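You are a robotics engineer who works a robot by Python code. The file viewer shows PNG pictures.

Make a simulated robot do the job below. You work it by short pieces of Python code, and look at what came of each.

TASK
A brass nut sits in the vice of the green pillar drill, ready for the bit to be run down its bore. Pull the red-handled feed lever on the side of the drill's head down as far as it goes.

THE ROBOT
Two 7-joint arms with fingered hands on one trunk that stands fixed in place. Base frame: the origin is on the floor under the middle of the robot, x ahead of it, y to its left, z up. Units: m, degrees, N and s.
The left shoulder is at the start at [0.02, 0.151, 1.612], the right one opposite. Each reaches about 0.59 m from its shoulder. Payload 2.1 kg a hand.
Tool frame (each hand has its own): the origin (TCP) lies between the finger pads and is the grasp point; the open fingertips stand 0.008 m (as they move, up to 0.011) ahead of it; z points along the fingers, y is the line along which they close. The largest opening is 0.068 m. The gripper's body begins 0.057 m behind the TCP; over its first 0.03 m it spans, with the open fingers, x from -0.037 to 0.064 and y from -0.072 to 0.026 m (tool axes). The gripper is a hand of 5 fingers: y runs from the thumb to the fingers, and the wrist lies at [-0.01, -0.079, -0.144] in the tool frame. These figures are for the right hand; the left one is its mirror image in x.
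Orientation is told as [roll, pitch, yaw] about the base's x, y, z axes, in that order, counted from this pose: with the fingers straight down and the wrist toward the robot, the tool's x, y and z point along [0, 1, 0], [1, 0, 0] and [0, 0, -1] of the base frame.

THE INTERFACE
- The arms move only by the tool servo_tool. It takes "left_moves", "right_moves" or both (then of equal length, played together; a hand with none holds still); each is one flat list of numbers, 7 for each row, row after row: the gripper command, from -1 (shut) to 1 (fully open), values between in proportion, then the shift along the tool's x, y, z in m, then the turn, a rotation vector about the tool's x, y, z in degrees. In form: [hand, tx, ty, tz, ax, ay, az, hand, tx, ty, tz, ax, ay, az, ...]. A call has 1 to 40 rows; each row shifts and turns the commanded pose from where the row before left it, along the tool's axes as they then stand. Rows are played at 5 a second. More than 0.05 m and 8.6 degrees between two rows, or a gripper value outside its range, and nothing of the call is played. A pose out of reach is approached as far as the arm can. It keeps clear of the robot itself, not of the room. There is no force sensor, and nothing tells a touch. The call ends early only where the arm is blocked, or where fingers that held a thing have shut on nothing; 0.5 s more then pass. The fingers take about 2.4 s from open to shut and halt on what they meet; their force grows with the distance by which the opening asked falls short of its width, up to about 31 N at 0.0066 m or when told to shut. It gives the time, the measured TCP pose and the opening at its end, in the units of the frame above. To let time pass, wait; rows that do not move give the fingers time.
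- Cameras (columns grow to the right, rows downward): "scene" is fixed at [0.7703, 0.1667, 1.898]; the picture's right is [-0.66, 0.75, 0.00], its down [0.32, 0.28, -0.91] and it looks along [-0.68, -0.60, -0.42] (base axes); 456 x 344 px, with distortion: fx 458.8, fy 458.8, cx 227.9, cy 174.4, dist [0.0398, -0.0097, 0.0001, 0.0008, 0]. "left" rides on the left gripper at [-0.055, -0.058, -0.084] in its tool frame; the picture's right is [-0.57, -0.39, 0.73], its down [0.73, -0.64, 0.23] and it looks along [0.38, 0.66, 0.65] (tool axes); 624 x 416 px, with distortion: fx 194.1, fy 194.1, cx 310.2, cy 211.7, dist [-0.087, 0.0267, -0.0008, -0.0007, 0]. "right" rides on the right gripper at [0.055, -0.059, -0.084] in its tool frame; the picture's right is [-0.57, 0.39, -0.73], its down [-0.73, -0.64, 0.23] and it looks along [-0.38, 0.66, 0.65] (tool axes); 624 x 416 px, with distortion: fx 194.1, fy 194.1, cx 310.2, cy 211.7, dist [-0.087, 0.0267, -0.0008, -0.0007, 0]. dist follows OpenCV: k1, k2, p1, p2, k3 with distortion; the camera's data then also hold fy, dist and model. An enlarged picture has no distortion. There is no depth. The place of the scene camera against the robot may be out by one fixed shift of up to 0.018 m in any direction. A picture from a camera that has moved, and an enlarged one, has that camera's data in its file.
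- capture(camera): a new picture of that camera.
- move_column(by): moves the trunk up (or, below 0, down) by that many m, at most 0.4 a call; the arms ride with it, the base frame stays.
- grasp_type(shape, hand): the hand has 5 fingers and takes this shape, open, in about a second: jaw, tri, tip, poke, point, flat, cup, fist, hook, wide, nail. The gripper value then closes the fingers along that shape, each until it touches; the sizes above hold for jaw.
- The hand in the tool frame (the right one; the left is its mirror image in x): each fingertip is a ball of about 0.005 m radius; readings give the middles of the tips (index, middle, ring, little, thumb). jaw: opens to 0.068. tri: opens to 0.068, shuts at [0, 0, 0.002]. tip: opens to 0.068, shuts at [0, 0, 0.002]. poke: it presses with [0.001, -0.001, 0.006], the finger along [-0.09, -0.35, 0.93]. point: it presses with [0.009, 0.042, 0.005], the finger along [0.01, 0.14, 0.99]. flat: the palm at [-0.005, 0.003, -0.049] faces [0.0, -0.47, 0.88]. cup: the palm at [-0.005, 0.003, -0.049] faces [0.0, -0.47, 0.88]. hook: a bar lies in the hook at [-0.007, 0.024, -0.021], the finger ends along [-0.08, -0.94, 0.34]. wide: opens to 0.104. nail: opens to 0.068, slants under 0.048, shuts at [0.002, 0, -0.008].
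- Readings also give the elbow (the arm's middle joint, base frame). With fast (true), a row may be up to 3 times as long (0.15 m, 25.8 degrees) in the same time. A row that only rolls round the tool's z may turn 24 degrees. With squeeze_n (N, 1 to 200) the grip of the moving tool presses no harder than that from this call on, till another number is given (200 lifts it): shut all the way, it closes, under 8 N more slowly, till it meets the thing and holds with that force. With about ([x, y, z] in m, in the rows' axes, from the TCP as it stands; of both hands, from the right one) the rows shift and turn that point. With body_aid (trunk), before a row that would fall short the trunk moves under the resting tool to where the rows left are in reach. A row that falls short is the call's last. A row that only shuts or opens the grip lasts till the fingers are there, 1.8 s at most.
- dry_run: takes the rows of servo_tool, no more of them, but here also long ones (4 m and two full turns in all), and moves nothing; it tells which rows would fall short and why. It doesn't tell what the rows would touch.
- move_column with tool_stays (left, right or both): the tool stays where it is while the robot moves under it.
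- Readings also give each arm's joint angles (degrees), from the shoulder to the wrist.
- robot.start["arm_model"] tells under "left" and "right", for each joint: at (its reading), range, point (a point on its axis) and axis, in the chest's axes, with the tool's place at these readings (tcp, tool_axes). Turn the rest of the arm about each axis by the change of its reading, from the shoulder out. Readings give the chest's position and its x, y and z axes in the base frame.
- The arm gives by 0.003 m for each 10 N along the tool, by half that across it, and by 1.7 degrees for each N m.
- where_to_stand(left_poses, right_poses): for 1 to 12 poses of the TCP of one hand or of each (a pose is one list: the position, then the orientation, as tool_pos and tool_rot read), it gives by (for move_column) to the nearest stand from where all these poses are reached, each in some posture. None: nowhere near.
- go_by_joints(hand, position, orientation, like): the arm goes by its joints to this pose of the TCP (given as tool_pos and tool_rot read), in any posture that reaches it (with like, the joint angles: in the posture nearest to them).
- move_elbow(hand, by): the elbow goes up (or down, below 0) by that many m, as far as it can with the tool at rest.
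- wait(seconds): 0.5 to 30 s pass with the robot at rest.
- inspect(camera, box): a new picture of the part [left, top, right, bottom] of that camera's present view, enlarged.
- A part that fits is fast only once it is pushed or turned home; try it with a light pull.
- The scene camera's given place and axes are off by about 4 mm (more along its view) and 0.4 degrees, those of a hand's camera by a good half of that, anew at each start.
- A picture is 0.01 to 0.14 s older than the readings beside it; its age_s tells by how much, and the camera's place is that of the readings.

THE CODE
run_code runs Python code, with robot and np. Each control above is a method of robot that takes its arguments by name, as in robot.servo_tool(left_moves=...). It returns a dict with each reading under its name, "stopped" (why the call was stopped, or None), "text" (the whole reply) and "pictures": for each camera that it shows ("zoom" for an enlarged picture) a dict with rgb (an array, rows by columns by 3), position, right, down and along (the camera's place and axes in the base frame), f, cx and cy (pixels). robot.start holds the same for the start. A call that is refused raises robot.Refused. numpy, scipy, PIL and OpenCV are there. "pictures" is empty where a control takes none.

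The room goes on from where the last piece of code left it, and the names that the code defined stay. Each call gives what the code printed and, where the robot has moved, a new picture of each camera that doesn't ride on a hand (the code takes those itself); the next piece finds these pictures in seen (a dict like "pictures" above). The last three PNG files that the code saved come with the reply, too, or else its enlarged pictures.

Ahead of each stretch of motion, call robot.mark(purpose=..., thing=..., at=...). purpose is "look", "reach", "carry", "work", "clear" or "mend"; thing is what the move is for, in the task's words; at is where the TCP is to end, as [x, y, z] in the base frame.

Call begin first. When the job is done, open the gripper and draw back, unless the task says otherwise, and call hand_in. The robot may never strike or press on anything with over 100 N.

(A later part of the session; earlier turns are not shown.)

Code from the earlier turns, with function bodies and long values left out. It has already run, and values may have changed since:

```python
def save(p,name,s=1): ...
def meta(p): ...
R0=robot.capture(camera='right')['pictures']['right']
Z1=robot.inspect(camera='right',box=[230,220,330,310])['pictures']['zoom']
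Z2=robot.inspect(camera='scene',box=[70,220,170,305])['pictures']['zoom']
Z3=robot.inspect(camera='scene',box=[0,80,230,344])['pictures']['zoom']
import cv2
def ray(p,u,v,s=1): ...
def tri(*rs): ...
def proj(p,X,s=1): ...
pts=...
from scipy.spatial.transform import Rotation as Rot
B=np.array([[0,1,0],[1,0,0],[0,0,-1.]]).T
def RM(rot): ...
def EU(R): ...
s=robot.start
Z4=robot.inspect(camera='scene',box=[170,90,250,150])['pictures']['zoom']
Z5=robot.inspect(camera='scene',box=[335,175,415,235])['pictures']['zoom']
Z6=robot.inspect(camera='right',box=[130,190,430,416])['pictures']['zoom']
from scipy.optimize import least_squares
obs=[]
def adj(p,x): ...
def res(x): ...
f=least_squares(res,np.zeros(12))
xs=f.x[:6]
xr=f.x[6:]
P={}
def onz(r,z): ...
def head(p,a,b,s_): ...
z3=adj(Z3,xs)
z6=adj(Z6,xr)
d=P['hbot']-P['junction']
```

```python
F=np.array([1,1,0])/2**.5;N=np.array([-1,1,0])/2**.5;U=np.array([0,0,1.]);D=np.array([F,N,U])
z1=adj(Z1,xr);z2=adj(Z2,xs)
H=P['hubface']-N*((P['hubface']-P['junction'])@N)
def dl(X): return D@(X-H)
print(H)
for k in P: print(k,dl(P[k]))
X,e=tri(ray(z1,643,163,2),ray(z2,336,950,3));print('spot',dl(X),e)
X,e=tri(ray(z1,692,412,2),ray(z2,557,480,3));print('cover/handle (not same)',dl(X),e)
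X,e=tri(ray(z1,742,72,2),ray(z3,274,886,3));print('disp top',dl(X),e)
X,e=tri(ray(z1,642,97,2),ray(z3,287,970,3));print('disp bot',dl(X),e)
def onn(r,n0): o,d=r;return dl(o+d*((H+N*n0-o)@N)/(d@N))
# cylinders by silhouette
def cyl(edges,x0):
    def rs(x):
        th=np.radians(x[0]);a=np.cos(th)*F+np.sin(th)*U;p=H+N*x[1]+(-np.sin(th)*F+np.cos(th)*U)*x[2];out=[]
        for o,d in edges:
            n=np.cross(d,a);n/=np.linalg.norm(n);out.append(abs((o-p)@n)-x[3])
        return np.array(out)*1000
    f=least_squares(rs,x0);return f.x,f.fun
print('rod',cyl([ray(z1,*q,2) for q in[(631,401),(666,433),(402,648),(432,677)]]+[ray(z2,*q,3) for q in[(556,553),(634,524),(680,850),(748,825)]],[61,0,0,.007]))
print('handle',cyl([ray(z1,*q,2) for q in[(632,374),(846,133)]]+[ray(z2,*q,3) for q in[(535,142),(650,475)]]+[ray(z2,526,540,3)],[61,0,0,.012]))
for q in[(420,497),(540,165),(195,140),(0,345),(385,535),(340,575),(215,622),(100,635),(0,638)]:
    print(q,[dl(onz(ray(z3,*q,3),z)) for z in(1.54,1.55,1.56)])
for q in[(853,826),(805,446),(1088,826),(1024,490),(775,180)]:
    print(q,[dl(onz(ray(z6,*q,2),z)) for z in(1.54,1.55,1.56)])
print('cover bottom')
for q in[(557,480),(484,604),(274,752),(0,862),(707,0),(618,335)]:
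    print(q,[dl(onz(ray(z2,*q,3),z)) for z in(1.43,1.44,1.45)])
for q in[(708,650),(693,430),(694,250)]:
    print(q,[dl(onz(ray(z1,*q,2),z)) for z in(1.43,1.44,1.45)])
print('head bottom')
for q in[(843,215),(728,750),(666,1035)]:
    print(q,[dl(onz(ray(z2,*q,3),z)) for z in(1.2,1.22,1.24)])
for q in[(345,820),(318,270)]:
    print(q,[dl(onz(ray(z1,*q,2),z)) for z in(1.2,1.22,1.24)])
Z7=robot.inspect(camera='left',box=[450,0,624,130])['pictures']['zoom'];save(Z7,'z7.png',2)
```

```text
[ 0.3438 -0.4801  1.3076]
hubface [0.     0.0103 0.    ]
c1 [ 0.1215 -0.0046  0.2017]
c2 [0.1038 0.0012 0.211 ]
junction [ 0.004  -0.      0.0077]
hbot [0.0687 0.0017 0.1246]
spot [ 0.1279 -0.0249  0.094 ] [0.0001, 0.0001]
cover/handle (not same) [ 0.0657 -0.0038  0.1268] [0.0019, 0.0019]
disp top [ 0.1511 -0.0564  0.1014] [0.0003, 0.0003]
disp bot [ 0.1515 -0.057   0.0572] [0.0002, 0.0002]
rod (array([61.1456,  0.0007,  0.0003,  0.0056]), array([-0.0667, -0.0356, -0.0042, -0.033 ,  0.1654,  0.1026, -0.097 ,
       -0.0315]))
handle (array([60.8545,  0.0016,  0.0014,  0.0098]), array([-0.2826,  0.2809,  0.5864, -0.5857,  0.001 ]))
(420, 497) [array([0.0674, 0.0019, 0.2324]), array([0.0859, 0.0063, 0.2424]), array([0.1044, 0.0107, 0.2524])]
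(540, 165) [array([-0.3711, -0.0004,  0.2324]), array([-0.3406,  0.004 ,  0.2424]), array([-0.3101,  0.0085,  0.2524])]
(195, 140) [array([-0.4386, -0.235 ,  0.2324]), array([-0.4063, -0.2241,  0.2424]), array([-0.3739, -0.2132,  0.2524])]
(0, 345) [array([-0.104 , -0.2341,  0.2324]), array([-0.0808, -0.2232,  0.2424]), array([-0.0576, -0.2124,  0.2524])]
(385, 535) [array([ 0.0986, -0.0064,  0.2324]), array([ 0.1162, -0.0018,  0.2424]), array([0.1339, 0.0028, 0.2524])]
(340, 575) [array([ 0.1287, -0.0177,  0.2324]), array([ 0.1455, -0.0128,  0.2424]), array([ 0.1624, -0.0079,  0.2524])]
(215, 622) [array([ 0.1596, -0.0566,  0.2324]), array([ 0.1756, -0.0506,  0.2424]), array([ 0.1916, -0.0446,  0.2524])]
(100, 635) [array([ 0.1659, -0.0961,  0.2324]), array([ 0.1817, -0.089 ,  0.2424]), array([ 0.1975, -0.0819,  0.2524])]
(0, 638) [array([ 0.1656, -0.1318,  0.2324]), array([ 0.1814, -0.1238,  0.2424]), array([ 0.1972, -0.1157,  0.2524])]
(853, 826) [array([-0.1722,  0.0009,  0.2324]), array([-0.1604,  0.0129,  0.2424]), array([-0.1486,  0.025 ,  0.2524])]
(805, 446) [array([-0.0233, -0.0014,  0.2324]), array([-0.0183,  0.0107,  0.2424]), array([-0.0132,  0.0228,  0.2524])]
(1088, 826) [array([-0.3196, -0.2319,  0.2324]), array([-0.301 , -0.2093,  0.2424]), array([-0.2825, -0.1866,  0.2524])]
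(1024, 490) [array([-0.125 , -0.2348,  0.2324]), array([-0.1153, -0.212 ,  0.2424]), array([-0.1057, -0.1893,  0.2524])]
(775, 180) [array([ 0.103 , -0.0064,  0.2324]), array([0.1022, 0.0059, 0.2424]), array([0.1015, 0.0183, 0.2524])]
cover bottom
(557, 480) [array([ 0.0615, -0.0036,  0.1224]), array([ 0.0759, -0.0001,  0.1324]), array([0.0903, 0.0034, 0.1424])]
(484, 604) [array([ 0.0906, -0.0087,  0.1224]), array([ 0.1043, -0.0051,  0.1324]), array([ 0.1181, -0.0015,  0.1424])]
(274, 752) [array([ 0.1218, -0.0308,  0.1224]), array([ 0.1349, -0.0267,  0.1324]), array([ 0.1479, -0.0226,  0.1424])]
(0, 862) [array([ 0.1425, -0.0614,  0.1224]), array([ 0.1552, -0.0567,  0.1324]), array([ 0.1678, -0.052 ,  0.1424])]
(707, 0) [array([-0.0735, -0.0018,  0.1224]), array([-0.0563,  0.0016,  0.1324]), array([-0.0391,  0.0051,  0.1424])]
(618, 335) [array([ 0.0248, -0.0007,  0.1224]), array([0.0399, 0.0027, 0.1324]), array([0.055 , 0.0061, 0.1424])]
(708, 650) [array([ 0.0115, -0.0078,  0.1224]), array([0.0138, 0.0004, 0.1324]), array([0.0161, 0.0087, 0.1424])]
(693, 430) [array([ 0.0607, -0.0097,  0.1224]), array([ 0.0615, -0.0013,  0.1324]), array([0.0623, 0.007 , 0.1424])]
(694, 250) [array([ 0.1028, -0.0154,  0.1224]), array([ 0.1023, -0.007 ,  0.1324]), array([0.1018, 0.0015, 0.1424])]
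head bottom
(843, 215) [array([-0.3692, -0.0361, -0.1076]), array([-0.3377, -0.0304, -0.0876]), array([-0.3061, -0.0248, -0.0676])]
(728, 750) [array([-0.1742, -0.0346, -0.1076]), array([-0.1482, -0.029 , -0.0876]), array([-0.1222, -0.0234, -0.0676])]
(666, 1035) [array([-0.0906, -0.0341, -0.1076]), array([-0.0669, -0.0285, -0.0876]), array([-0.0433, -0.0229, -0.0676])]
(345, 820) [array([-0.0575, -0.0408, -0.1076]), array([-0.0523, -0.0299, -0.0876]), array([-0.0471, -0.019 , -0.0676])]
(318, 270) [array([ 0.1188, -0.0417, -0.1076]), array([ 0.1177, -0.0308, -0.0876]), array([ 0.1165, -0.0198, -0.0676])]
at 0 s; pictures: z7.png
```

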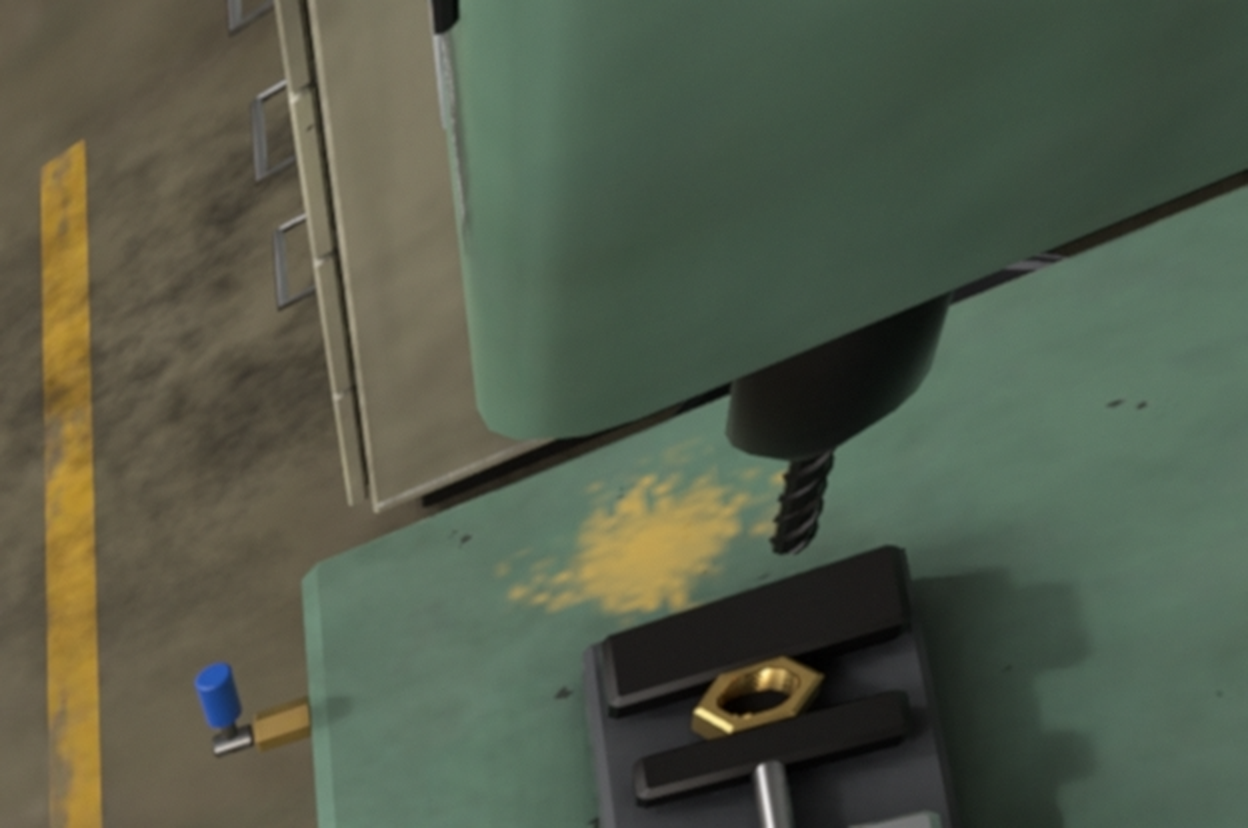

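```python
Xb,e=tri(ray(z1,252,438,2),ray(Z7,790,550,2));print('bit',Xb,dl(Xb),e)
Xn,e=tri(ray(z1,154,445,2),ray(Z7,758,690,2));print('nut',Xn,dl(Xn),e)
Xt,e=tri(ray(z6,562,156,2),ray(Z7,316,563,2));print('table corner',Xt,dl(Xt),e)
print(dl(onz(ray(z6,205,163,2),Xt[2])),dl(onz(ray(z6,197,535,2),Xt[2])))
def pose(th,r=0.205,n=0.012,sg=1):
    t=np.radians(th);a=np.cos(t)*F+np.sin(t)*U;b=-np.sin(t)*F+np.cos(t)*U
    return H+r*a+n*N,np.array([sg*a,sg*b,-N]).T
def pl(p,R): return [float(v) for v in list(p)+list(EU(R))]
for sg in(1,-1):
  for end in(-20,-50,-80):
    r=robot.where_to_stand(right_poses=[pl(*pose(61,n=.07,sg=sg))]+[pl(*pose(t,sg=sg)) for t in np.linspace(61,end,7)])
    print(sg,end,r['text'])
am=robot.start['arm_model']['right']
def fk(q):
    R=np.eye(3);t=np.zeros(3);ptsl=[]
    for i in range(7):
        p=np.array(am['point'][i]);a=np.array(am['axis'][i]);ptsl.append(R@p+t)
        Ri=Rot.from_rotvec(a*np.radians(q[i]-am['at'][i])).as_matrix()
        t=t+R@(p-Ri@p);R=R@Ri
    return R@am['tcp']+t,R@np.array(am['tool_axes']).T,ptsl
lo,hi=np.array(am['range']).T
def ik(p,R,q0,cz):
    c=np.array([0.0039,-0.0034,cz])
    def rs(q):
        a,b,_=fk(q);return np.r_[(a+c-p)*1000,np.degrees(Rot.from_matrix(b@R.T).as_rotvec())*3,(q-q0)*0.02]
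    f=least_squares(rs,np.clip(q0,lo+1e-3,hi-1e-3),bounds=(lo,hi));return f.x,np.linalg.norm(f.fun[:6]),fk(f.x)[2][3]+c
from scipy.spatial.transform import Slerp
for sg in(1,-1):
  dz=-0.27;q=np.array(am['at']);p0=np.array(s['right_tool_pos'])+[0,0,dz];Ra=RM(s['right_tool_rot']);p1,Rb=pose(61,n=.07,sg=sg)
  print(sg,np.degrees(Rot.from_matrix(Ra.T@Rb).magnitude()))
  sl=Slerp([0,1],Rot.from_matrix([Ra,Rb]))
  for u in np.linspace(0,1,11):
    q,e,el=ik(p0+(p1-p0)*u,sl(u).as_matrix(),q,1.6128+dz);print(round(u,1),q.round(),round(e,1),el)
  for th in np.arange(61,-80,-15):
    q,e,el=ik(*pose(th,sg=sg),q,1.6128+dz);print(th,q.round(),round(e,1),el)
```

```text
bit [ 0.4654 -0.519   1.0025] [ 0.0585 -0.1135 -0.3052] [0.0008, 0.0008]
nut [ 0.4676 -0.5217  0.8955] [ 0.0582 -0.117  -0.4122] [0.0012, 0.0012]
table corner [ 0.7251 -0.5608  0.8534] [ 0.2125 -0.3266 -0.4542] [0.0036, 0.0036]
[ 0.2163  0.1208 -0.4542] [-0.1508  0.1154 -0.4542]
1 -20 by: -0.3
1 -50 by: -0.3
1 -80 by: -0.3
-1 -20 by: -0.2
-1 -50 by: -0.3
-1 -80 by: -0.3
1 129.76914873222913
0.0 [  9. 115.  25. 100. 111. -82.  20.] 0.0 [ 0.0261 -0.3443  1.4483]
0.1 [ 16. 110.  23. 106. 100. -78.  32.] 0.0 [ 0.0192 -0.3525  1.4316]
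0.2 [ 21. 105.  21. 112.  88. -77.  44.] 0.0 [ 0.0183 -0.3595  1.4135]
0.3 [ 24. 100.  20. 118.  73. -77.  57.] 0.0 [ 0.0223 -0.3644  1.3968]
0.4 [ 23.  98.  19. 123.  59. -78.  70.] 0.0 [ 0.027  -0.3665  1.3873]
0.5 [ 19.  99.  19. 127.  45. -79.  87.] 0.0 [ 0.0291 -0.3656  1.3911]
0.6 [  9. 104.  21. 128.  32. -82. 105.] 0.0 [ 0.0333 -0.3607  1.4087]
0.7 [ -3. 111.  24. 126.  23. -89. 124.] 0.0 [ 0.0468 -0.3507  1.4318]
0.8 [-14. 119.  28. 121.  19. -98. 139.] 0.0 [ 0.0698 -0.3362  1.451 ]
0.9 [ -25.  126.   32.  112.   18. -106.  152.] 0.0 [ 0.0977 -0.3193  1.4617]
1.0 [ -34.  133.   36.   99.   19. -112.  161.] 0.0 [ 0.1267 -0.3006  1.4641]
61 [-43. 136.  37.  78.  19. -97. 162.] 0.0 [ 0.15   -0.2908  1.4524]
46 [-51. 143.  33.  76.  16. -98. 159.] 0.0 [ 0.1759 -0.2707  1.4416]
31 [-61. 147.  32.  73.   9. -98. 154.] 0.0 [ 0.1964 -0.2588  1.4179]
16 [-66. 147.  28.  76.   2. -98. 148.] 9.9 [ 0.202  -0.26    1.4006]
1 [-66. 147.  19.  83.  -2. -96. 144.] 27.6 [ 0.2008 -0.2632  1.3983]
-14 [-66. 147.  10.  88.  -7. -93. 139.] 43.9 [ 0.1993 -0.2664  1.3965]
-29 [-66. 147.   1.  93. -12. -89. 135.] 58.1 [ 0.1975 -0.2697  1.3953]
-44 [-66. 136.  -0.  94. -28. -82. 122.] 67.5 [ 0.1733 -0.3031  1.3846]
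-59 [-66. 123.  -0.  93. -44. -72. 110.] 68.1 [ 0.1395 -0.3337  1.3695]
-74 [-66. 112.  -0.  89. -58. -63. 101.] 59.9 [ 0.1053 -0.3534  1.3542]
-1 111.19456060673777
0.0 [  9. 115.  25. 100. 111. -82.  20.] 0.0 [ 0.0261 -0.3443  1.4483]
0.1 [  6. 118.  27.  99. 109. -80.  11.] 0.0 [ 0.0299 -0.3378  1.4592]
0.2 [  4. 121.  28.  98. 106. -78.   2.] 0.0 [ 0.0331 -0.3327  1.4666]
0.3 [  3. 122.  29.  98. 102. -76.  -6.] 0.0 [ 0.0354 -0.3294  1.4712]
0.4 [  2. 123.  29.  98.  99. -73. -14.] 0.0 [ 0.0368 -0.3278  1.4732]
0.5 [  2. 123.  29.  99.  95. -70. -23.] 0.0 [ 0.0376 -0.3279  1.473 ]
0.6 [  2. 122.  29.  99.  90. -67. -31.] 0.0 [ 0.0378 -0.3295  1.4707]
0.7 [  2. 121.  28. 100.  87. -63. -40.] 0.0 [ 0.0377 -0.3325  1.4664]
0.8 [  2. 119.  28. 100.  83. -59. -50.] 0.0 [ 0.0376 -0.3364  1.4605]
0.9 [  2. 117.  27. 100.  81. -55. -62.] 0.0 [ 0.0379 -0.3407  1.4533]
1.0 [  2. 115.  27.  98.  80. -50. -75.] 0.0 [ 0.0387 -0.3449  1.4457]
61 [-15. 120.  33.  76.  93. -40. -91.] 0.0 [ 0.0717 -0.3339  1.4541]
46 [-24. 130.  31.  76.  90. -41. -90.] 0.0 [ 0.1009 -0.3104  1.4714]
31 [-33. 139.  29.  74.  88. -43. -89.] 0.0 [ 0.1327 -0.2854  1.4758]
16 [-42. 147.  27.  72.  85. -46. -89.] 0.0 [ 0.1637 -0.2614  1.4677]
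1 [-56. 147.  36.  70.  73. -57. -92.] 0.0 [ 0.1897 -0.2573  1.4339]
-14 [-66. 147.  39.  70.  64. -63. -95.] 5.1 [ 0.2029 -0.2565  1.4041]
-29 [-66. 147.  28.  78.  61. -62. -94.] 24.6 [ 0.202  -0.2601  1.4005]
-44 [-66. 147.  17.  84.  58. -61. -95.] 43.3 [ 0.2006 -0.2637  1.398 ]
-59 [-66. 147.   8.  89.  55. -62. -97.] 60.1 [ 0.1989 -0.2672  1.3962]
-74 [ -66.  145.   -0.   93.   49.  -64. -101.] 74.2 [ 0.1927 -0.2774  1.3932]
at 0 s; pictures: scene
```

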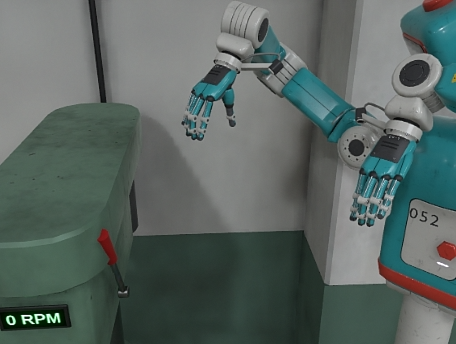

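```python
dz=-0.29;cz=1.6128+dz
for seed in ([50,50,0,90,0,-50,60],[40,70,0,90,0,-70,100],[60,20,0,90,0,-50,60],[60,30,0,90,-60,-50,120],[60,30,0,90,90,50,0]):
  print('seed',seed)
  q,e,el=ik(*pose(61,n=.08),np.array(seed,float),cz);qp=q.copy();print('pre',q.round(),round(e,1),el)
  for th in np.arange(61,-95,-20):
    q,e,el=ik(*pose(th),q,cz);print(th,q.round(),round(e,1),el)
  for u in np.linspace(0,1,7):
    p,R,_=fk(np.array(am['at'])*(1-u)+qp*u);print('  way',dl(p+[0.0039,-0.0034,cz]))
```

```text
seed [50, 50, 0, 90, 0, -50, 60]
pre [ 65.  29. -13. 100. -59. -86.  90.] 0.0 [ 0.2071 -0.2508  1.2656]
61 [ 73.  30. -13.  75. -59. -73. 105.] 0.0 [ 0.2114 -0.254   1.2908]
41 [ 65.  30. -23.  74. -65. -70. 103.] 0.0 [ 0.2065 -0.2508  1.2636]
21 [ 57.  32. -31.  72. -71. -66. 102.] 0.0 [ 0.1934 -0.2552  1.2374]
1 [ 49.  36. -38.  70. -76. -62. 102.] 0.0 [ 0.1731 -0.2669  1.2163]
-19 [ 41.  42. -44.  68. -81. -59. 101.] 0.0 [ 0.1474 -0.2846  1.2039]
-39 [ 33.  50. -50.  67. -86. -55. 101.] 0.0 [ 0.1187 -0.3062  1.2028]
-59 [ 26.  59. -56.  66. -91. -52. 100.] 0.0 [ 0.0899 -0.3288  1.2144]
-79 [ 20.  70. -61.  66. -94. -49. 100.] 0.0 [ 0.064  -0.3493  1.2388]
  way [0.0862 0.1893 0.0825]
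  way [0.0434 0.1172 0.0701]
  way [0.0176 0.0618 0.056 ]
  way [0.0151 0.0249 0.052 ]
  way [0.0347 0.0104 0.0697]
  way [0.0673 0.0257 0.1143]
  way [0.0994 0.08   0.1793]
seed [40, 70, 0, 90, 0, -70, 100]
pre [ 70.  40. -27. 100. -49. -96.  98.] 0.0 [ 0.1925 -0.282   1.2861]
61 [ 76.  38. -27.  75. -49. -81. 110.] 0.0 [ 0.2001 -0.2755  1.3039]
41 [ 70.  37. -37.  74. -55. -77. 108.] 0.0 [ 0.1998 -0.2699  1.2805]
21 [ 63.  38. -46.  72. -61. -74. 106.] 0.0 [ 0.1913 -0.2713  1.2565]
1 [ 56.  41. -54.  70. -66. -70. 105.] 0.0 [ 0.1753 -0.2798  1.236 ]
-19 [ 49.  46. -61.  68. -72. -66. 103.] 0.0 [ 0.1532 -0.2941  1.2228]
-39 [ 42.  53. -68.  67. -77. -62. 102.] 0.0 [ 0.1273 -0.3126  1.2196]
-59 [ 37.  62. -74.  66. -82. -58. 101.] 0.0 [ 0.0998 -0.3324  1.228 ]
-79 [ 32.  72. -79.  66. -88. -54. 100.] 0.0 [ 0.0731 -0.3508  1.2481]
  way [0.0862 0.1893 0.0825]
  way [0.0389 0.122  0.0655]
  way [0.0102 0.0705 0.0473]
  way [0.0065 0.0345 0.0413]
  way [0.0265 0.0175 0.0601]
  way [0.0619 0.0286 0.1087]
  way [0.0994 0.08   0.1793]
seed [60, 20, 0, 90, 0, -50, 60]
pre [ 64.  21.  -6. 100. -64. -79.  86.] 0.0 [ 0.2149 -0.2282  1.2574]
61 [ 72.  24.  -6.  75. -65. -68. 102.] 0.0 [ 0.2178 -0.2391  1.2859]
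41 [ 63.  25. -14.  74. -71. -64. 101.] 0.0 [ 0.2107 -0.2369  1.2559]
21 [ 54.  27. -22.  72. -77. -61. 101.] 0.0 [ 0.1953 -0.2429  1.2277]
1 [ 46.  32. -29.  70. -83. -57. 101.] 0.0 [ 0.1727 -0.2565  1.2055]
-19 [ 37.  39. -35.  68. -88. -54. 101.] 0.0 [ 0.1449 -0.2764  1.1928]
-39 [ 29.  47. -40.  67. -93. -51. 101.] 0.0 [ 0.1144 -0.3002  1.1922]
-59 [ 21.  57. -45.  66. -97. -48. 101.] 0.0 [ 0.0844 -0.325   1.2051]
-79 [ 13.  69. -49.  66. -99. -46. 100.] 0.0 [ 0.0582 -0.3475  1.232 ]
  way [0.0862 0.1893 0.0825]
  way [0.0461 0.1143 0.0735]
  way [0.0217 0.057  0.0622]
  way [0.0196 0.0198 0.0594]
  way [0.0386 0.0068 0.0761]
  way [0.0697 0.0245 0.1178]
  way [0.0994 0.08   0.1793]
seed [60, 30, 0, 90, -60, -50, 120]
pre [ 64.  19.  -4. 100. -66. -77.  85.] 0.0 [ 0.2167 -0.2219  1.2559]
61 [ 72.  23.  -4.  75. -67. -67. 101.] 0.0 [ 0.2194 -0.2349  1.2849]
41 [ 63.  23. -12.  74. -73. -63. 101.] 0.0 [ 0.2118 -0.233   1.2542]
21 [ 54.  26. -20.  72. -79. -59. 100.] 0.0 [ 0.1958 -0.2394  1.2254]
1 [ 45.  31. -27.  70. -84. -56. 100.] 0.0 [ 0.1727 -0.2535  1.2029]
-19 [ 36.  38. -33.  68. -90. -53. 101.] 0.0 [ 0.1443 -0.2739  1.19  ]
-39 [ 28.  46. -38.  67. -94. -50. 101.] 0.0 [ 0.1134 -0.2983  1.1894]
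-59 [ 20.  56. -42.  66. -98. -47. 101.] 0.0 [ 0.083  -0.3237  1.2025]
-79 [  11.   68.  -46.   66. -101.  -45.  101.] 0.0 [ 0.0567 -0.3468  1.2299]
  way [0.0862 0.1893 0.0825]
  way [0.0468 0.1136 0.0745]
  way [0.0227 0.0557 0.064 ]
  way [0.0206 0.0185 0.0615]
  way [0.0393 0.006  0.078 ]
  way [0.0701 0.0243 0.1188]
  way [0.0994 0.08   0.1793]
seed [60, 30, 0, 90, 90, 50, 0]
pre [ 64.  21.  -6. 100. 115.  79. -94.] 0.0 [ 0.215  -0.228   1.2574]
61 [ 72.  24.  -6.  75. 115.  68. -78.] 0.0 [ 0.2179 -0.2389  1.2859]
41 [ 63.  25. -14.  74. 109.  64. -79.] 0.0 [ 0.2107 -0.2368  1.2559]
21 [ 54.  27. -22.  72. 103.  61. -79.] 0.0 [ 0.1953 -0.2427  1.2277]
1 [ 46.  32. -29.  70.  97.  57. -79.] 0.0 [ 0.1727 -0.2564  1.2055]
-19 [ 37.  39. -35.  68.  92.  54. -79.] 0.0 [ 0.1449 -0.2763  1.1927]
-39 [ 29.  47. -40.  67.  87.  51. -79.] 0.0 [ 0.1144 -0.3001  1.1921]
-59 [ 21.  57. -45.  66.  83.  48. -79.] 0.0 [ 0.0843 -0.3249  1.205 ]
-79 [ 13.  68. -49.  66.  81.  46. -80.] 0.0 [ 0.0582 -0.3474  1.2319]
  way [0.0862 0.1893 0.0825]
  way [0.1226 0.1576 0.1178]
  way [0.1321 0.1323 0.1761]
  way [0.1102 0.1095 0.2265]
  way [0.0776 0.0873 0.243 ]
  way [0.0671 0.0718 0.2212]
  way [0.0994 0.08   0.1793]
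at 0 s; pictures: none, as the robot has not moved
```

```python
def rows(p0,R0_,poses,grips):
    out=[];p=np.array(p0);R=R0_
    if np.isscalar(grips):grips=[grips]*len(poses)
    for (p1,R1),g in zip(poses,grips):
        out+=[float(g)]+[float(v) for v in R.T@(p1-p)]+[float(v) for v in np.degrees(Rot.from_matrix(R.T@R1).as_rotvec())];p,R=p1,R1
    return out
def line(a,b,n):
    sl=Slerp([0,1],Rot.from_matrix([a[1],b[1]]))
    return [(a[0]+(b[0]-a[0])*u,sl(u).as_matrix()) for u in np.linspace(0,1,n+1)[1:]]
def cur(r): return np.array(r['right_tool_pos']),RM(r['right_tool_rot'])
for dz in(-0.2,-0.29):
 for sg in(1,-1):
  up=lambda a:(a[0]-[0,0,dz],a[1])
  c=cur(s)
  ps=line(c,up(pose(61,n=.07,sg=sg)),17)+[up(pose(61,n=.04,sg=sg))]+[up(pose(t,sg=sg)) for t in np.arange(61,-80,-8)]
  print(dz,sg,len(ps),robot.dry_run(right_moves=rows(*c,ps,0.3))['text'])
```

```text
-0.2 1 36 right hand would fall short: row 31, 32, 33, 34 (row 31: the arm is stretched; short by 0.021 m and 5.0 degrees; the last pose is in reach with the trunk moved by -0.1 m; with body_aid the robot looks for a place from which the rows are in reach)
right fingertips at the last pose, as now bent (base frame): [[0.401, -0.408, 1.317], [0.4, -0.41, 1.328], [0.396, -0.41, 1.339], [0.384, -0.404, 1.348], [0.347, -0.46, 1.301]]
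-0.2 -1 36 right hand would fall short: row 27, 28, 29, 30, 31, 32, 33, 34, 35, 36 (row 27: joint 1, 2 at its end (1 is at the shoulder); short by 0.009 m and 2.0 degrees; the last pose is in reach with the trunk moved by -0.1 m; with body_aid the robot looks for a place from which the rows are in reach)
right fingertips at the last pose, as now bent (base frame): [[0.347, -0.46, 1.305], [0.349, -0.46, 1.294], [0.349, -0.455, 1.284], [0.343, -0.444, 1.274], [0.399, -0.406, 1.321]]
-0.29 1 36 right hand would fall short: row 25, 26, 27, 28, 29, 30, 31, 32, 33, 34, 35, 36 (row 25: joint 1, 2 at its end (1 is at the shoulder); short by 0.007 m and 2.0 degrees; another posture of the arm reaches the last pose; with body_aid the robot looks for a place from which the rows are in reach)
right fingertips at the last pose, as now bent (base frame): [[0.4, -0.408, 1.408], [0.4, -0.41, 1.418], [0.396, -0.41, 1.429], [0.384, -0.405, 1.438], [0.346, -0.461, 1.391]]
-0.29 -1 36 right hand would fall short: row 29, 30, 31, 32, 33, 34, 35, 36 (row 29: joint 1, 2 at its end (1 is at the shoulder); short by 0.01 m and 3.0 degrees; another posture of the arm reaches the last pose; with body_aid the robot looks for a place from which the rows are in reach)
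right fingertips at the last pose, as now bent (base frame): [[0.347, -0.46, 1.395], [0.349, -0.46, 1.384], [0.349, -0.456, 1.374], [0.343, -0.444, 1.365], [0.399, -0.407, 1.411]]
at 0 s; pictures: scene
```

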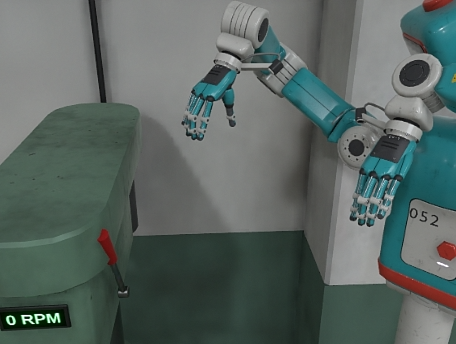

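```python
def way(a,b,n,pw=1):
    ps=line(a,b,n);out=[]
    for (p,R),u in zip(ps,np.linspace(0,1,n+1)[1:]):
        p=p.copy();p[2]=a[0][2]+(b[0][2]-a[0][2])*u**pw;out.append((p,R))
    return out
for dz in(-0.24,-0.26,-0.28):
 for pw in(1,2):
  up=lambda a:(a[0]-[0,0,dz],a[1])
  ps=way(c,up(pose(61,n=.07)),17,pw)+[up(pose(61,n=.04))]+[up(pose(t,n=0.005)) for t in np.arange(61,-95,-8)]
  print(dz,pw,len(ps),robot.dry_run(right_moves=rows(*c,ps,0.3))['text'].split('\n')[0])
```

```text
-0.24 1 38 right hand would fall short: row 23, 24, 25, 26, 27, 28, 29, 30, 31, 32, 33, 34, 35, 36, 37, 38 (row 23: joint 1, 2 at its end (1 is at the shoulder); short by 0.006 m and 1.0 degrees; another posture of the arm reaches the last pose; with body_aid the robot looks for a place from which the rows are in reach)
-0.24 2 38 every row is in reach
-0.26 1 38 right hand would fall short: row 24, 25, 26, 27, 28, 29, 30, 31, 32, 33, 34, 35, 36, 37, 38 (row 24: joint 1, 2 at its end (1 is at the shoulder); short by 0.019 m and 5.0 degrees; another posture of the arm reaches the last pose; with body_aid the robot looks for a place from which the rows are in reach)
-0.26 2 38 right hand would fall short: row 24, 25, 26, 27, 28, 29, 30, 31, 32, 33, 34, 35, 36, 37, 38 (row 24: joint 1, 2 at its end (1 is at the shoulder); short by 0.019 m and 5.0 degrees; another posture of the arm reaches the last pose; with body_aid the robot looks for a place from which the rows are in reach)
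-0.28 1 38 right hand would fall short: row 25, 26, 27, 28, 29, 30, 31, 32, 33, 34, 35, 36, 37, 38 (row 25: joint 1, 2 at its end (1 is at the shoulder); short by 0.028 m and 8.0 degrees; another posture of the arm reaches the last pose; with body_aid the robot looks for a place from which the rows are in reach)
-0.28 2 38 right hand would fall short: row 25, 26, 27, 28, 29, 30, 31, 32, 33, 34, 35, 36, 37, 38 (row 25: joint 1, 2 at its end (1 is at the shoulder); short by 0.028 m and 8.0 degrees; another posture of the arm reaches the last pose; with body_aid the robot looks for a place from which the rows are in reach)
at 0 s; pictures: scene
```

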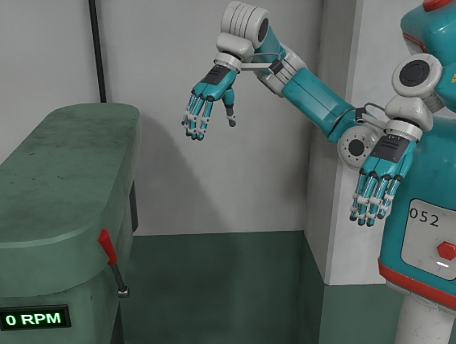

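```python
pre=pose(61.1,r=0.21,n=.06)
robot.mark(purpose='reach',thing='red-handled feed lever',at=[float(v) for v in pre[0]])
r=robot.move_column(by=-0.19);print(r['text'])
c=cur(r)
ps=line(c,pre,17)
mv=rows(*c,ps,np.linspace(1,0.4,17))
d=robot.dry_run(right_moves=mv)['text'];print(d)
if d.startswith('every') and not r['stopped']:
    r=robot.servo_tool(right_moves=mv);print(r['text'])
    R1=robot.capture(camera='right')['pictures']['right'];save(R1,'r.png',2)
```

```text
clock: 3.0
left_tool_pos: [0.2515, -0.0401, 1.4347]
left_tool_rot: [0.1, 0.1, 0.1]
left_gripper_width: 0.0677
left_shape: jaw
left_fingertips: [[-0.0036, 0.0379, 0.0014], [0.0065, 0.0391, 0.0029], [0.0182, 0.0394, -0.0003], [0.0284, 0.0374, -0.0122], [-0.0001, -0.0394, 0.0012]]
left_joint angles: [118.5, 10.1, -71.8, 111.3, 87.5, -108.6, 99.4]
left_elbow: [0.2107, 0.1658, 1.5331]
right_tool_pos: [0.2759, -0.2895, 1.4877]
right_tool_rot: [0.1, 0.1, 0.0]
right_gripper_width: 0.0677
right_shape: jaw
right_fingertips: [[0.0038, 0.0382, 0.0027], [-0.0067, 0.0387, 0.0029], [-0.0174, 0.0392, -0.0003], [-0.028, 0.0368, -0.012], [-0.0005, -0.0385, 0.0007]]
right_joint angles: [12.0, 115.7, 23.7, 101.0, 112.1, -81.9, 20.2]
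right_elbow: [0.0249, -0.3425, 1.5311]
trunk travel left (down, up): [-0.661, 0.243]
chest position: [0.0053, -0.0027, 1.4215]
chest axes: [[1.0, 0.0, -0.0099], [0.0, 1.0, 0.0019], [0.0099, -0.0019, 0.9999]]
every row is in reach
right fingertips at the last pose, as now bent (base frame): [[0.35, -0.387, 1.513], [0.347, -0.392, 1.504], [0.341, -0.393, 1.494], [0.33, -0.387, 1.485], [0.396, -0.34, 1.472]]
clock: 7.3
left_tool_pos: [0.2518, -0.0412, 1.4338]
left_tool_rot: [0.1, 0.1, 0.1]
left_gripper_width: 0.0677
left_shape: jaw
left_fingertips: [[-0.0036, 0.0379, 0.0014], [0.0065, 0.0391, 0.0029], [0.0182, 0.0394, -0.0003], [0.0284, 0.0374, -0.0122], [-0.0001, -0.0394, 0.0012]]
left_joint angles: [118.6, 10.0, -71.8, 111.4, 87.7, -108.7, 99.6]
left_elbow: [0.2107, 0.1658, 1.5331]
right_tool_pos: [0.3717, -0.3633, 1.4904]
right_tool_rot: [90.0, -29.0, -134.9]
right_gripper_width: 0.0474
right_shape: jaw
right_fingertips: [[0.0041, 0.0291, 0.0026], [-0.0067, 0.029, 0.0028], [-0.0183, 0.0295, 0.0001], [-0.0283, 0.0294, -0.0092], [-0.0005, -0.0285, 0.0018]]
right_joint angles: [49.5, 43.7, -24.7, 105.2, -52.9, -98.0, 113.2]
right_elbow: [0.162, -0.2925, 1.3285]
right joints allow a turn about the tool's z of: [180.0, -180.0]
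trunk travel left (down, up): [-0.661, 0.243]
chest position: [0.0064, -0.0015, 1.4232]
chest axes: [[0.9999, 0.0001, -0.0111], [0.0, 1.0, 0.0015], [0.0111, -0.0015, 0.9999]]
at 7 s; pictures: scene, r.png
```

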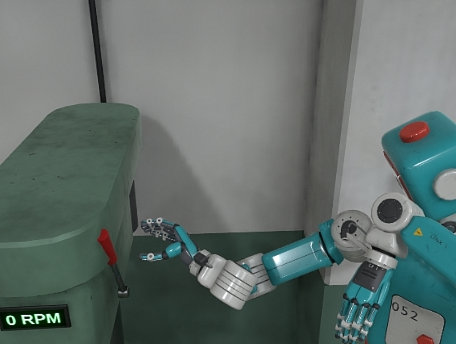

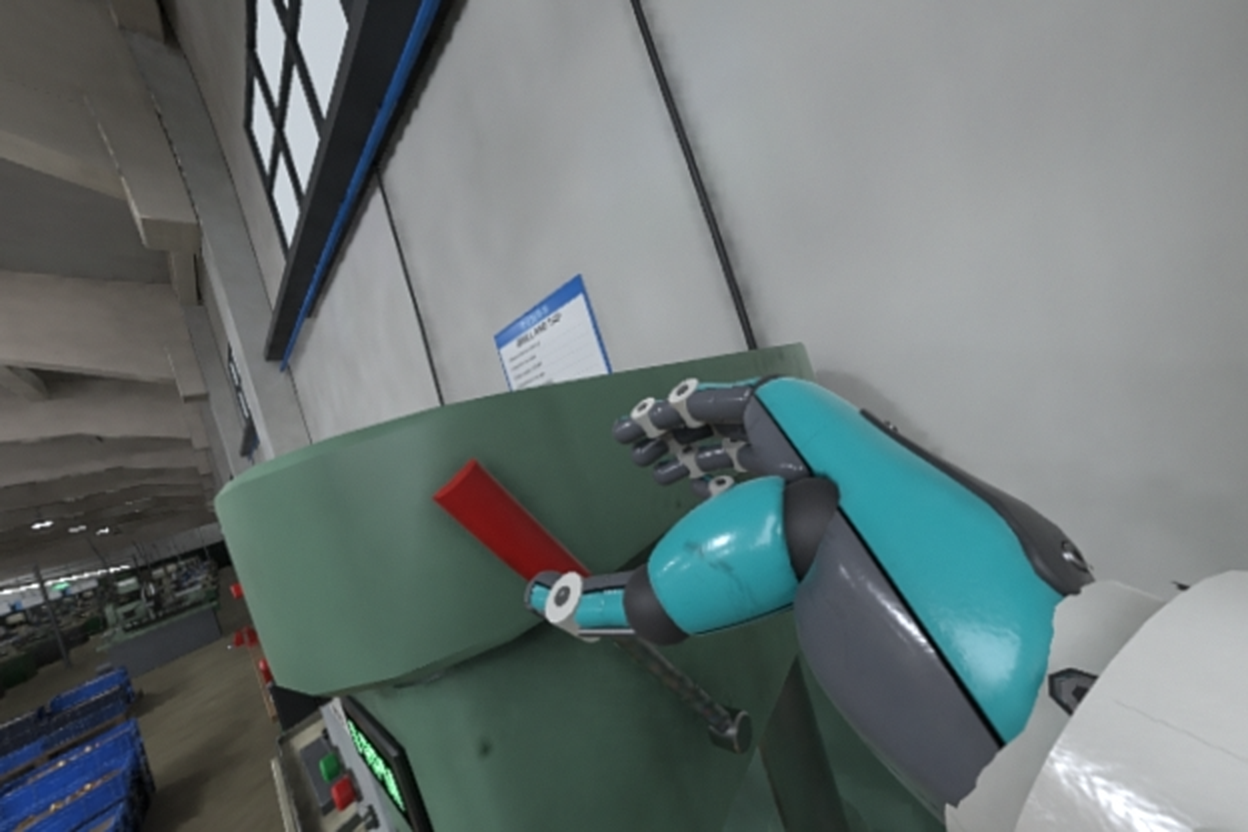

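```python
r1=r
Z8=robot.inspect(camera='right',box=[200,220,400,385])['pictures']['zoom'];save(Z8,'z8.png',2)
Z9=robot.inspect(camera='scene',box=[90,205,180,275])['pictures']['zoom'];save(Z9,'z9.png',3)
Z10=robot.inspect(camera='right',box=[235,130,320,200])['pictures']['zoom'];save(Z10,'z10.png',2)
for k in P: print(k,proj(Z8,P[k],2))
p,R=cur(r)
for t in r['right_fingertips']: print(proj(adj(Z9,xs),p+R@t,3))
```

```text
hubface [981.5437 699.6936]
c1 [231.7766 104.665 ]
c2 [331.7154  13.9967]
junction [928.623  672.1036]
hbot [627.1427 381.4911]
[783.8606 295.674 ]
[793.5924 344.3213]
[829.7312 389.8282]
[920.6103 430.0967]
[767.5976 783.8475]
at 7 s; pictures: z8.png, z9.png, z10.png
```

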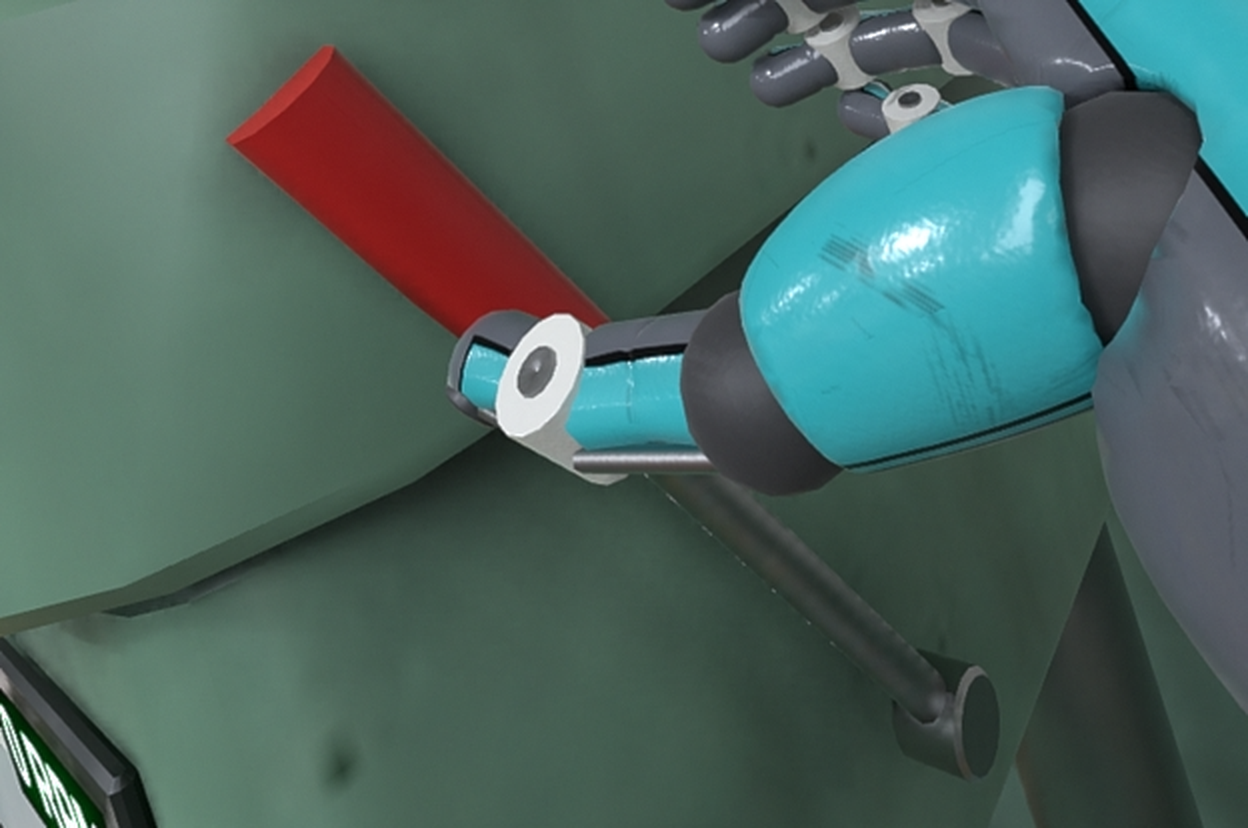

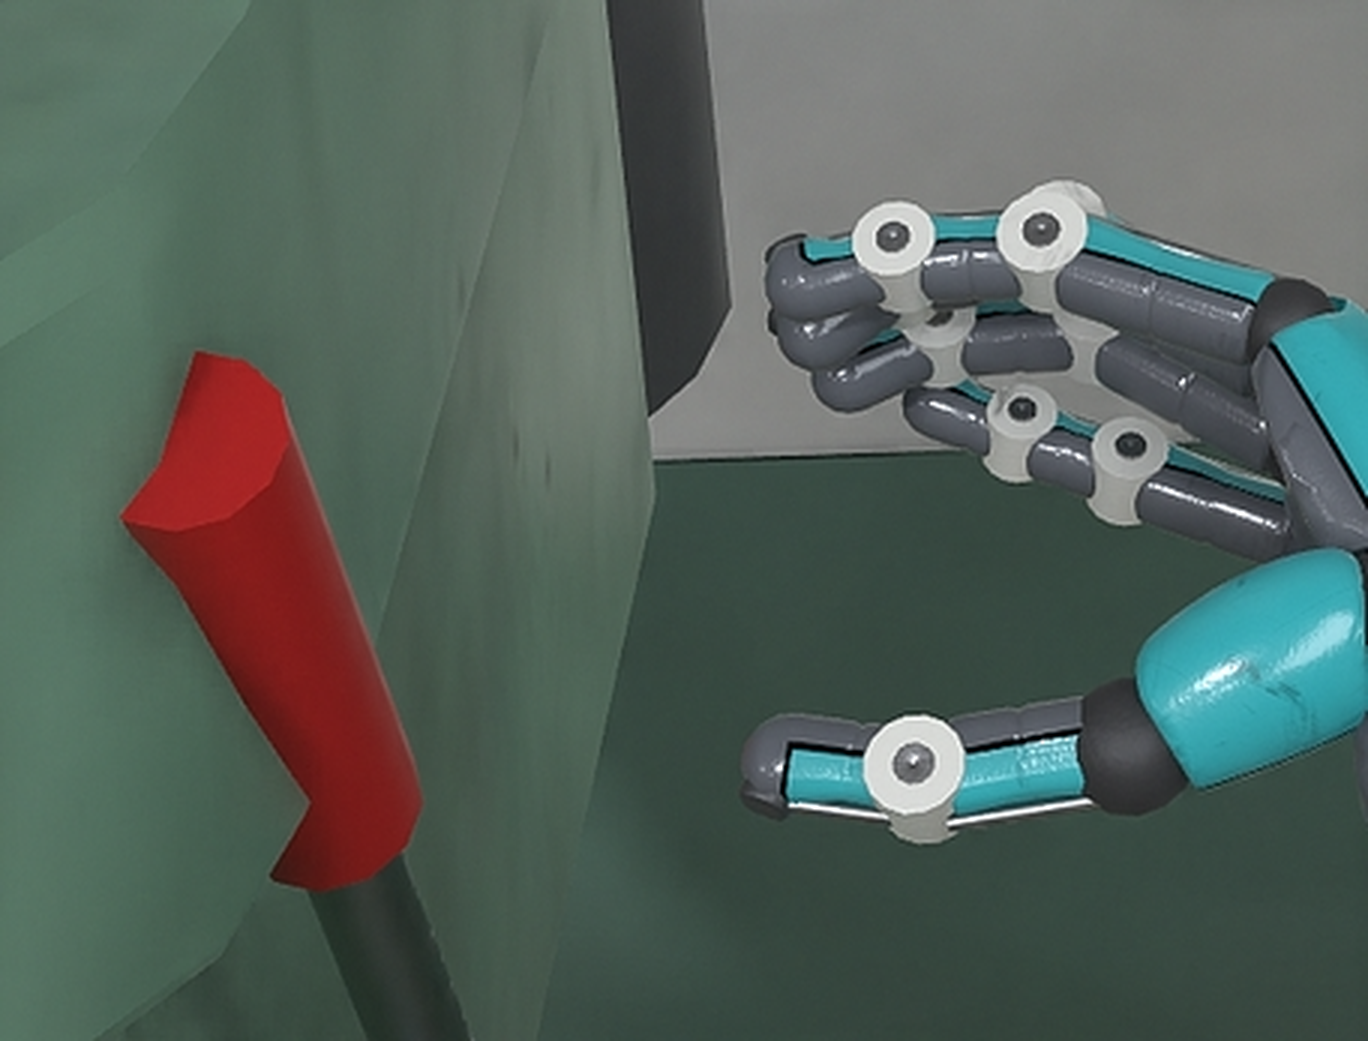

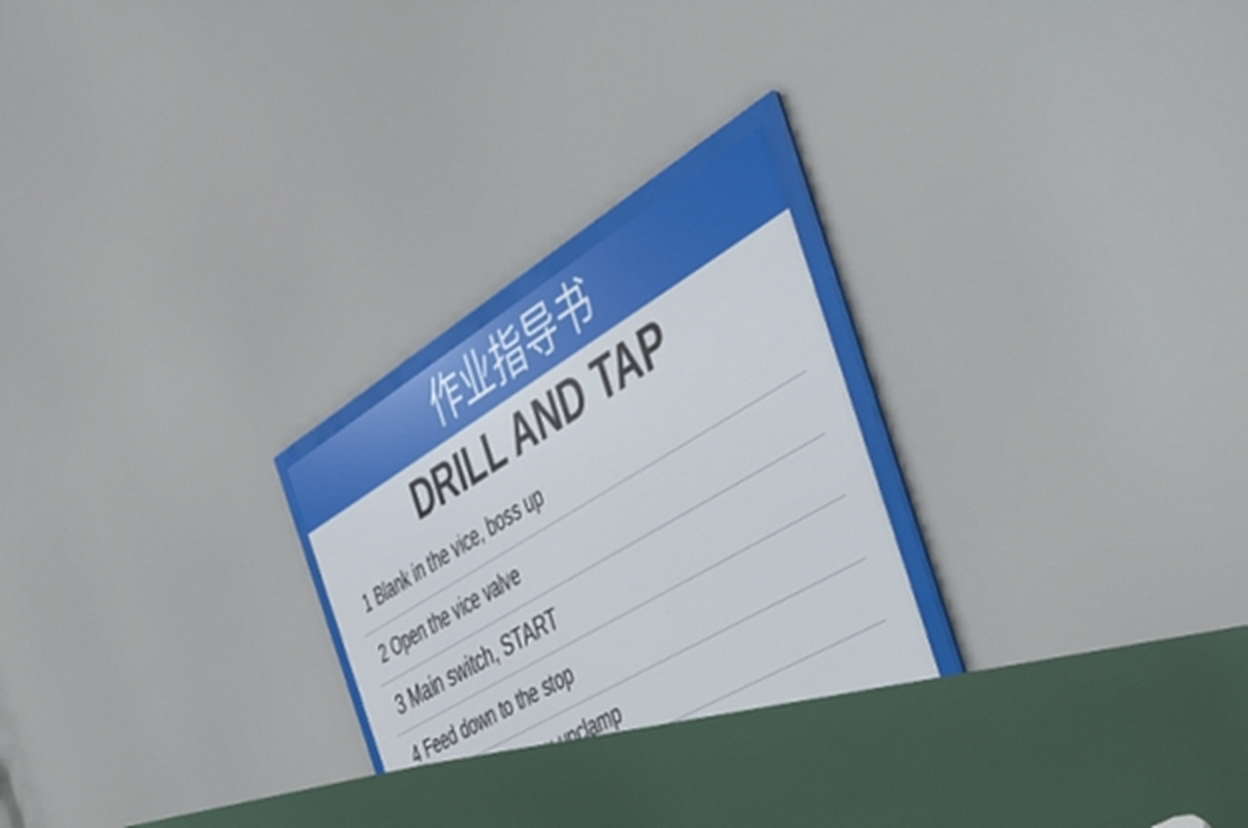

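```python
p,R=cur(r1)
obs2=list(obs)
for t,o in zip(r1['right_fingertips'],[(805,283),(812,332),(847,377),(938,415),(785,762)]): obs2.append((Z9,p+R@t,np.array(o)))
def adjh(p,x):
    C=np.array([p['right'],p['down'],p['along']]).T
    return adj(p,np.r_[C@x[:3],C@x[3:6]])
feat={'hubface':[(364,692),(789,878),(978,722)],'c1':[(888,125),(403,243),(227,140)],'c2':[(911,204),(465,105),(333,45)],'spot':[(643,163),(336,950),(341,766)]}
ks=list(feat)
def res(x):
    r=[]
    for z,X,o in obs2: r+=list((proj(adj(z,x),X,3)-o)/14)
    r+=list(x[:3]/0.012)+list(x[3:6]/np.radians(0.3))+list(x[6:9]/0.002)+list(x[9:12]/np.radians(0.25))
    r+=list(x[24:27]/0.001)+list(x[27:30]/np.radians(0.15))
    for i,k in enumerate(ks):
        X=x[12+3*i:15+3*i];a,b,c_=feat[k]
        r+=list((proj(adj(adjh(Z1,x[6:12]),x[24:30]),X,2)-a)/2)+list((proj(adj(Z2,x),X,3)-b)/4)+list((proj(adjh(Z8,x[6:12]),X,2)-c_)/2.5)
    return r
x0=np.r_[xs,np.zeros(6),P['hubface'],P['c1'],P['c2'],P['hbot'],np.zeros(6)]
f=least_squares(res,x0);print(f.x,f.fun)
for i,k in enumerate(ks): print(k,f.x[12+3*i:15+3*i],dl(f.x[12+3*i:15+3*i]))
xs=f.x[:6];xh=f.x[6:12];z1=adj(adjh(Z1,xh),f.x[24:30]);z2=adj(Z2,xs);z8=adjh(Z8,xh)
H=f.x[12:15]-N*0.0095
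print('rod',cyl([ray(z1,*q,2) for q in[(631,401),(666,433),(402,648),(432,677)]]+[ray(z2,*q,3) for q in[(556,553),(634,524),(680,850),(748,825)]]+[ray(z8,*q,2) for q in[(650,480),(900,702),(750,495),(920,652)]],[61,0,0,.007]))
print('handle',cyl([ray(z1,*q,2) for q in[(632,374),(846,133)]]+[ray(z2,*q,3) for q in[(535,142),(650,475),(526,540)]]+[ray(z8,*q,2) for q in[(335,47),(605,319)]],[61,0,0,.012]))
for i,k in enumerate(ks): print(k,dl(f.x[12+3*i:15+3*i]))
print(H,dl(p))
```

```text
[-0.0143 -0.0034  0.0117  0.0006 -0.0033  0.0007 -0.0019 -0.0042 -0.0011
 -0.0005 -0.0001 -0.002   0.3388 -0.4744  1.3046  0.4361 -0.397   1.5089
  0.4189 -0.4057  1.5183  0.4548 -0.4073  1.4008 -0.0006 -0.0001 -0.0009
 -0.0002  0.0014 -0.0002] [ 0.1916  0.6002  1.4018 -0.1645  1.7195 -0.2152  0.4855 -0.7693  0.4356
 -0.4002 -0.9155 -0.6593 -0.1305 -0.7013 -0.588   0.7706 -0.3619  0.0161
 -0.1668 -0.0445 -0.0956 -0.0434 -0.1353  0.0903 -0.066   0.5232 -1.1931
 -0.2856  0.9743  0.117  -0.6289  0.1351 -0.9698 -2.1152 -0.5548 -0.1134
 -0.0264 -0.4585 -0.6278 -0.099  -0.9005 -0.0717  0.5457 -0.0844  0.462
 -0.0491  0.1029  0.0823  0.4012  0.09   -0.5913 -0.3108 -0.7688  0.5205
  0.4191 -0.7877 -0.3213  0.6673  0.0587  0.18   -0.7149 -0.2473  0.2414
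 -0.0639 -0.0387 -0.3004  0.1523  0.2877]
hubface [ 0.3388 -0.4744  1.3046] [ 0.0005  0.0076 -0.003 ]
c1 [ 0.4361 -0.397   1.5089] [ 0.124  -0.0065  0.2012]
c2 [ 0.4189 -0.4057  1.5183] [ 0.1058 -0.0005  0.2106]
spot [ 0.4548 -0.4073  1.4008] [ 0.13   -0.027   0.0932]
rod (array([60.8995,  0.0002,  0.0003,  0.0057]), array([-0.2762,  0.1517, -0.1629,  0.0937, -0.396 ,  0.5397, -0.021 ,
       -0.214 ,  0.4249,  0.2063, -0.5772,  0.231 ]))
handle (array([61.1106,  0.0017,  0.    ,  0.0098]), array([-0.7116,  0.5164,  0.8625, -0.5104,  0.1223,  0.1858, -0.465 ]))
hubface [-0.      0.0095  0.    ]
c1 [ 0.1235 -0.0046  0.2042]
c2 [0.1053 0.0014 0.2136]
spot [ 0.1295 -0.0251  0.0962]
[ 0.3455 -0.4811  1.3046] [0.1018 0.0648 0.1858]
at 7 s; pictures: none, as the robot has not moved
```

```python
RG=0.213
g=pose(61,r=RG,n=.0115)
robot.mark(purpose='reach',thing='red-handled feed lever',at=[float(v) for v in g[0]])
r=robot.move_column(by=-0.08,tool_stays='right');print(r['stopped'],r['right_tool_pos'],r['right_joint angles'],r['chest position'])
c=cur(r)
ln=line(c,g,20);ps=[ln[i] for i in(5,11,15,18,19)]
print(robot.dry_run(right_moves=rows(*c,ps+[pose(t,r=RG,n=.003) for t in np.arange(55,-90,-6)],0))['text'])
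r=robot.servo_tool(right_moves=rows(*c,ps,[.3,.2,.1,.05,.05]))
def st(r):
    p,R=cur(r);d=dl(p)
    print('stopped',r['stopped'],'t',r['clock'],'th %.1f r %.4f n %.4f'%(np.degrees(np.arctan2(d[2],d[0])),np.hypot(d[0],d[2]),d[1]),'w',r['right_gripper_width'],r['right_tool_rot'],r['right_joint angles'],r['right_fingertips'])
st(r)
Za=robot.inspect(camera='scene',box=[85,210,165,270])['pictures']['zoom'];save(Za,'za.png',3)
Zb=robot.inspect(camera='right',box=[200,170,380,320])['pictures']['zoom'];save(Zb,'zb.png',2)
```

```text
None [0.3707, -0.3649, 1.4906] [67.9, 40.8, -25.3, 99.8, -48.9, -94.9, 100.7] [0.009, -0.0026, 1.3439]
every row is in reach
right fingertips at the last pose, as now bent (base frame): [[0.37, -0.456, 1.088], [0.37, -0.456, 1.099], [0.368, -0.454, 1.11], [0.362, -0.447, 1.12], [0.328, -0.496, 1.09]]
stopped None t 10.5 th 60.8 r 0.2145 n 0.0121 w 0.0353 [90.0, -29.0, -134.9] [73.3, 38.3, -25.9, 79.7, -49.6, -82.7, 110.3] [[0.0044, 0.0227, 0.0032], [-0.0075, 0.0212, 0.0029], [-0.0183, 0.0228, -0.0002], [-0.0281, 0.0242, -0.0087], [-0.0006, -0.0221, 0.0024]]
at 11 s; pictures: scene, za.png, zb.png
```

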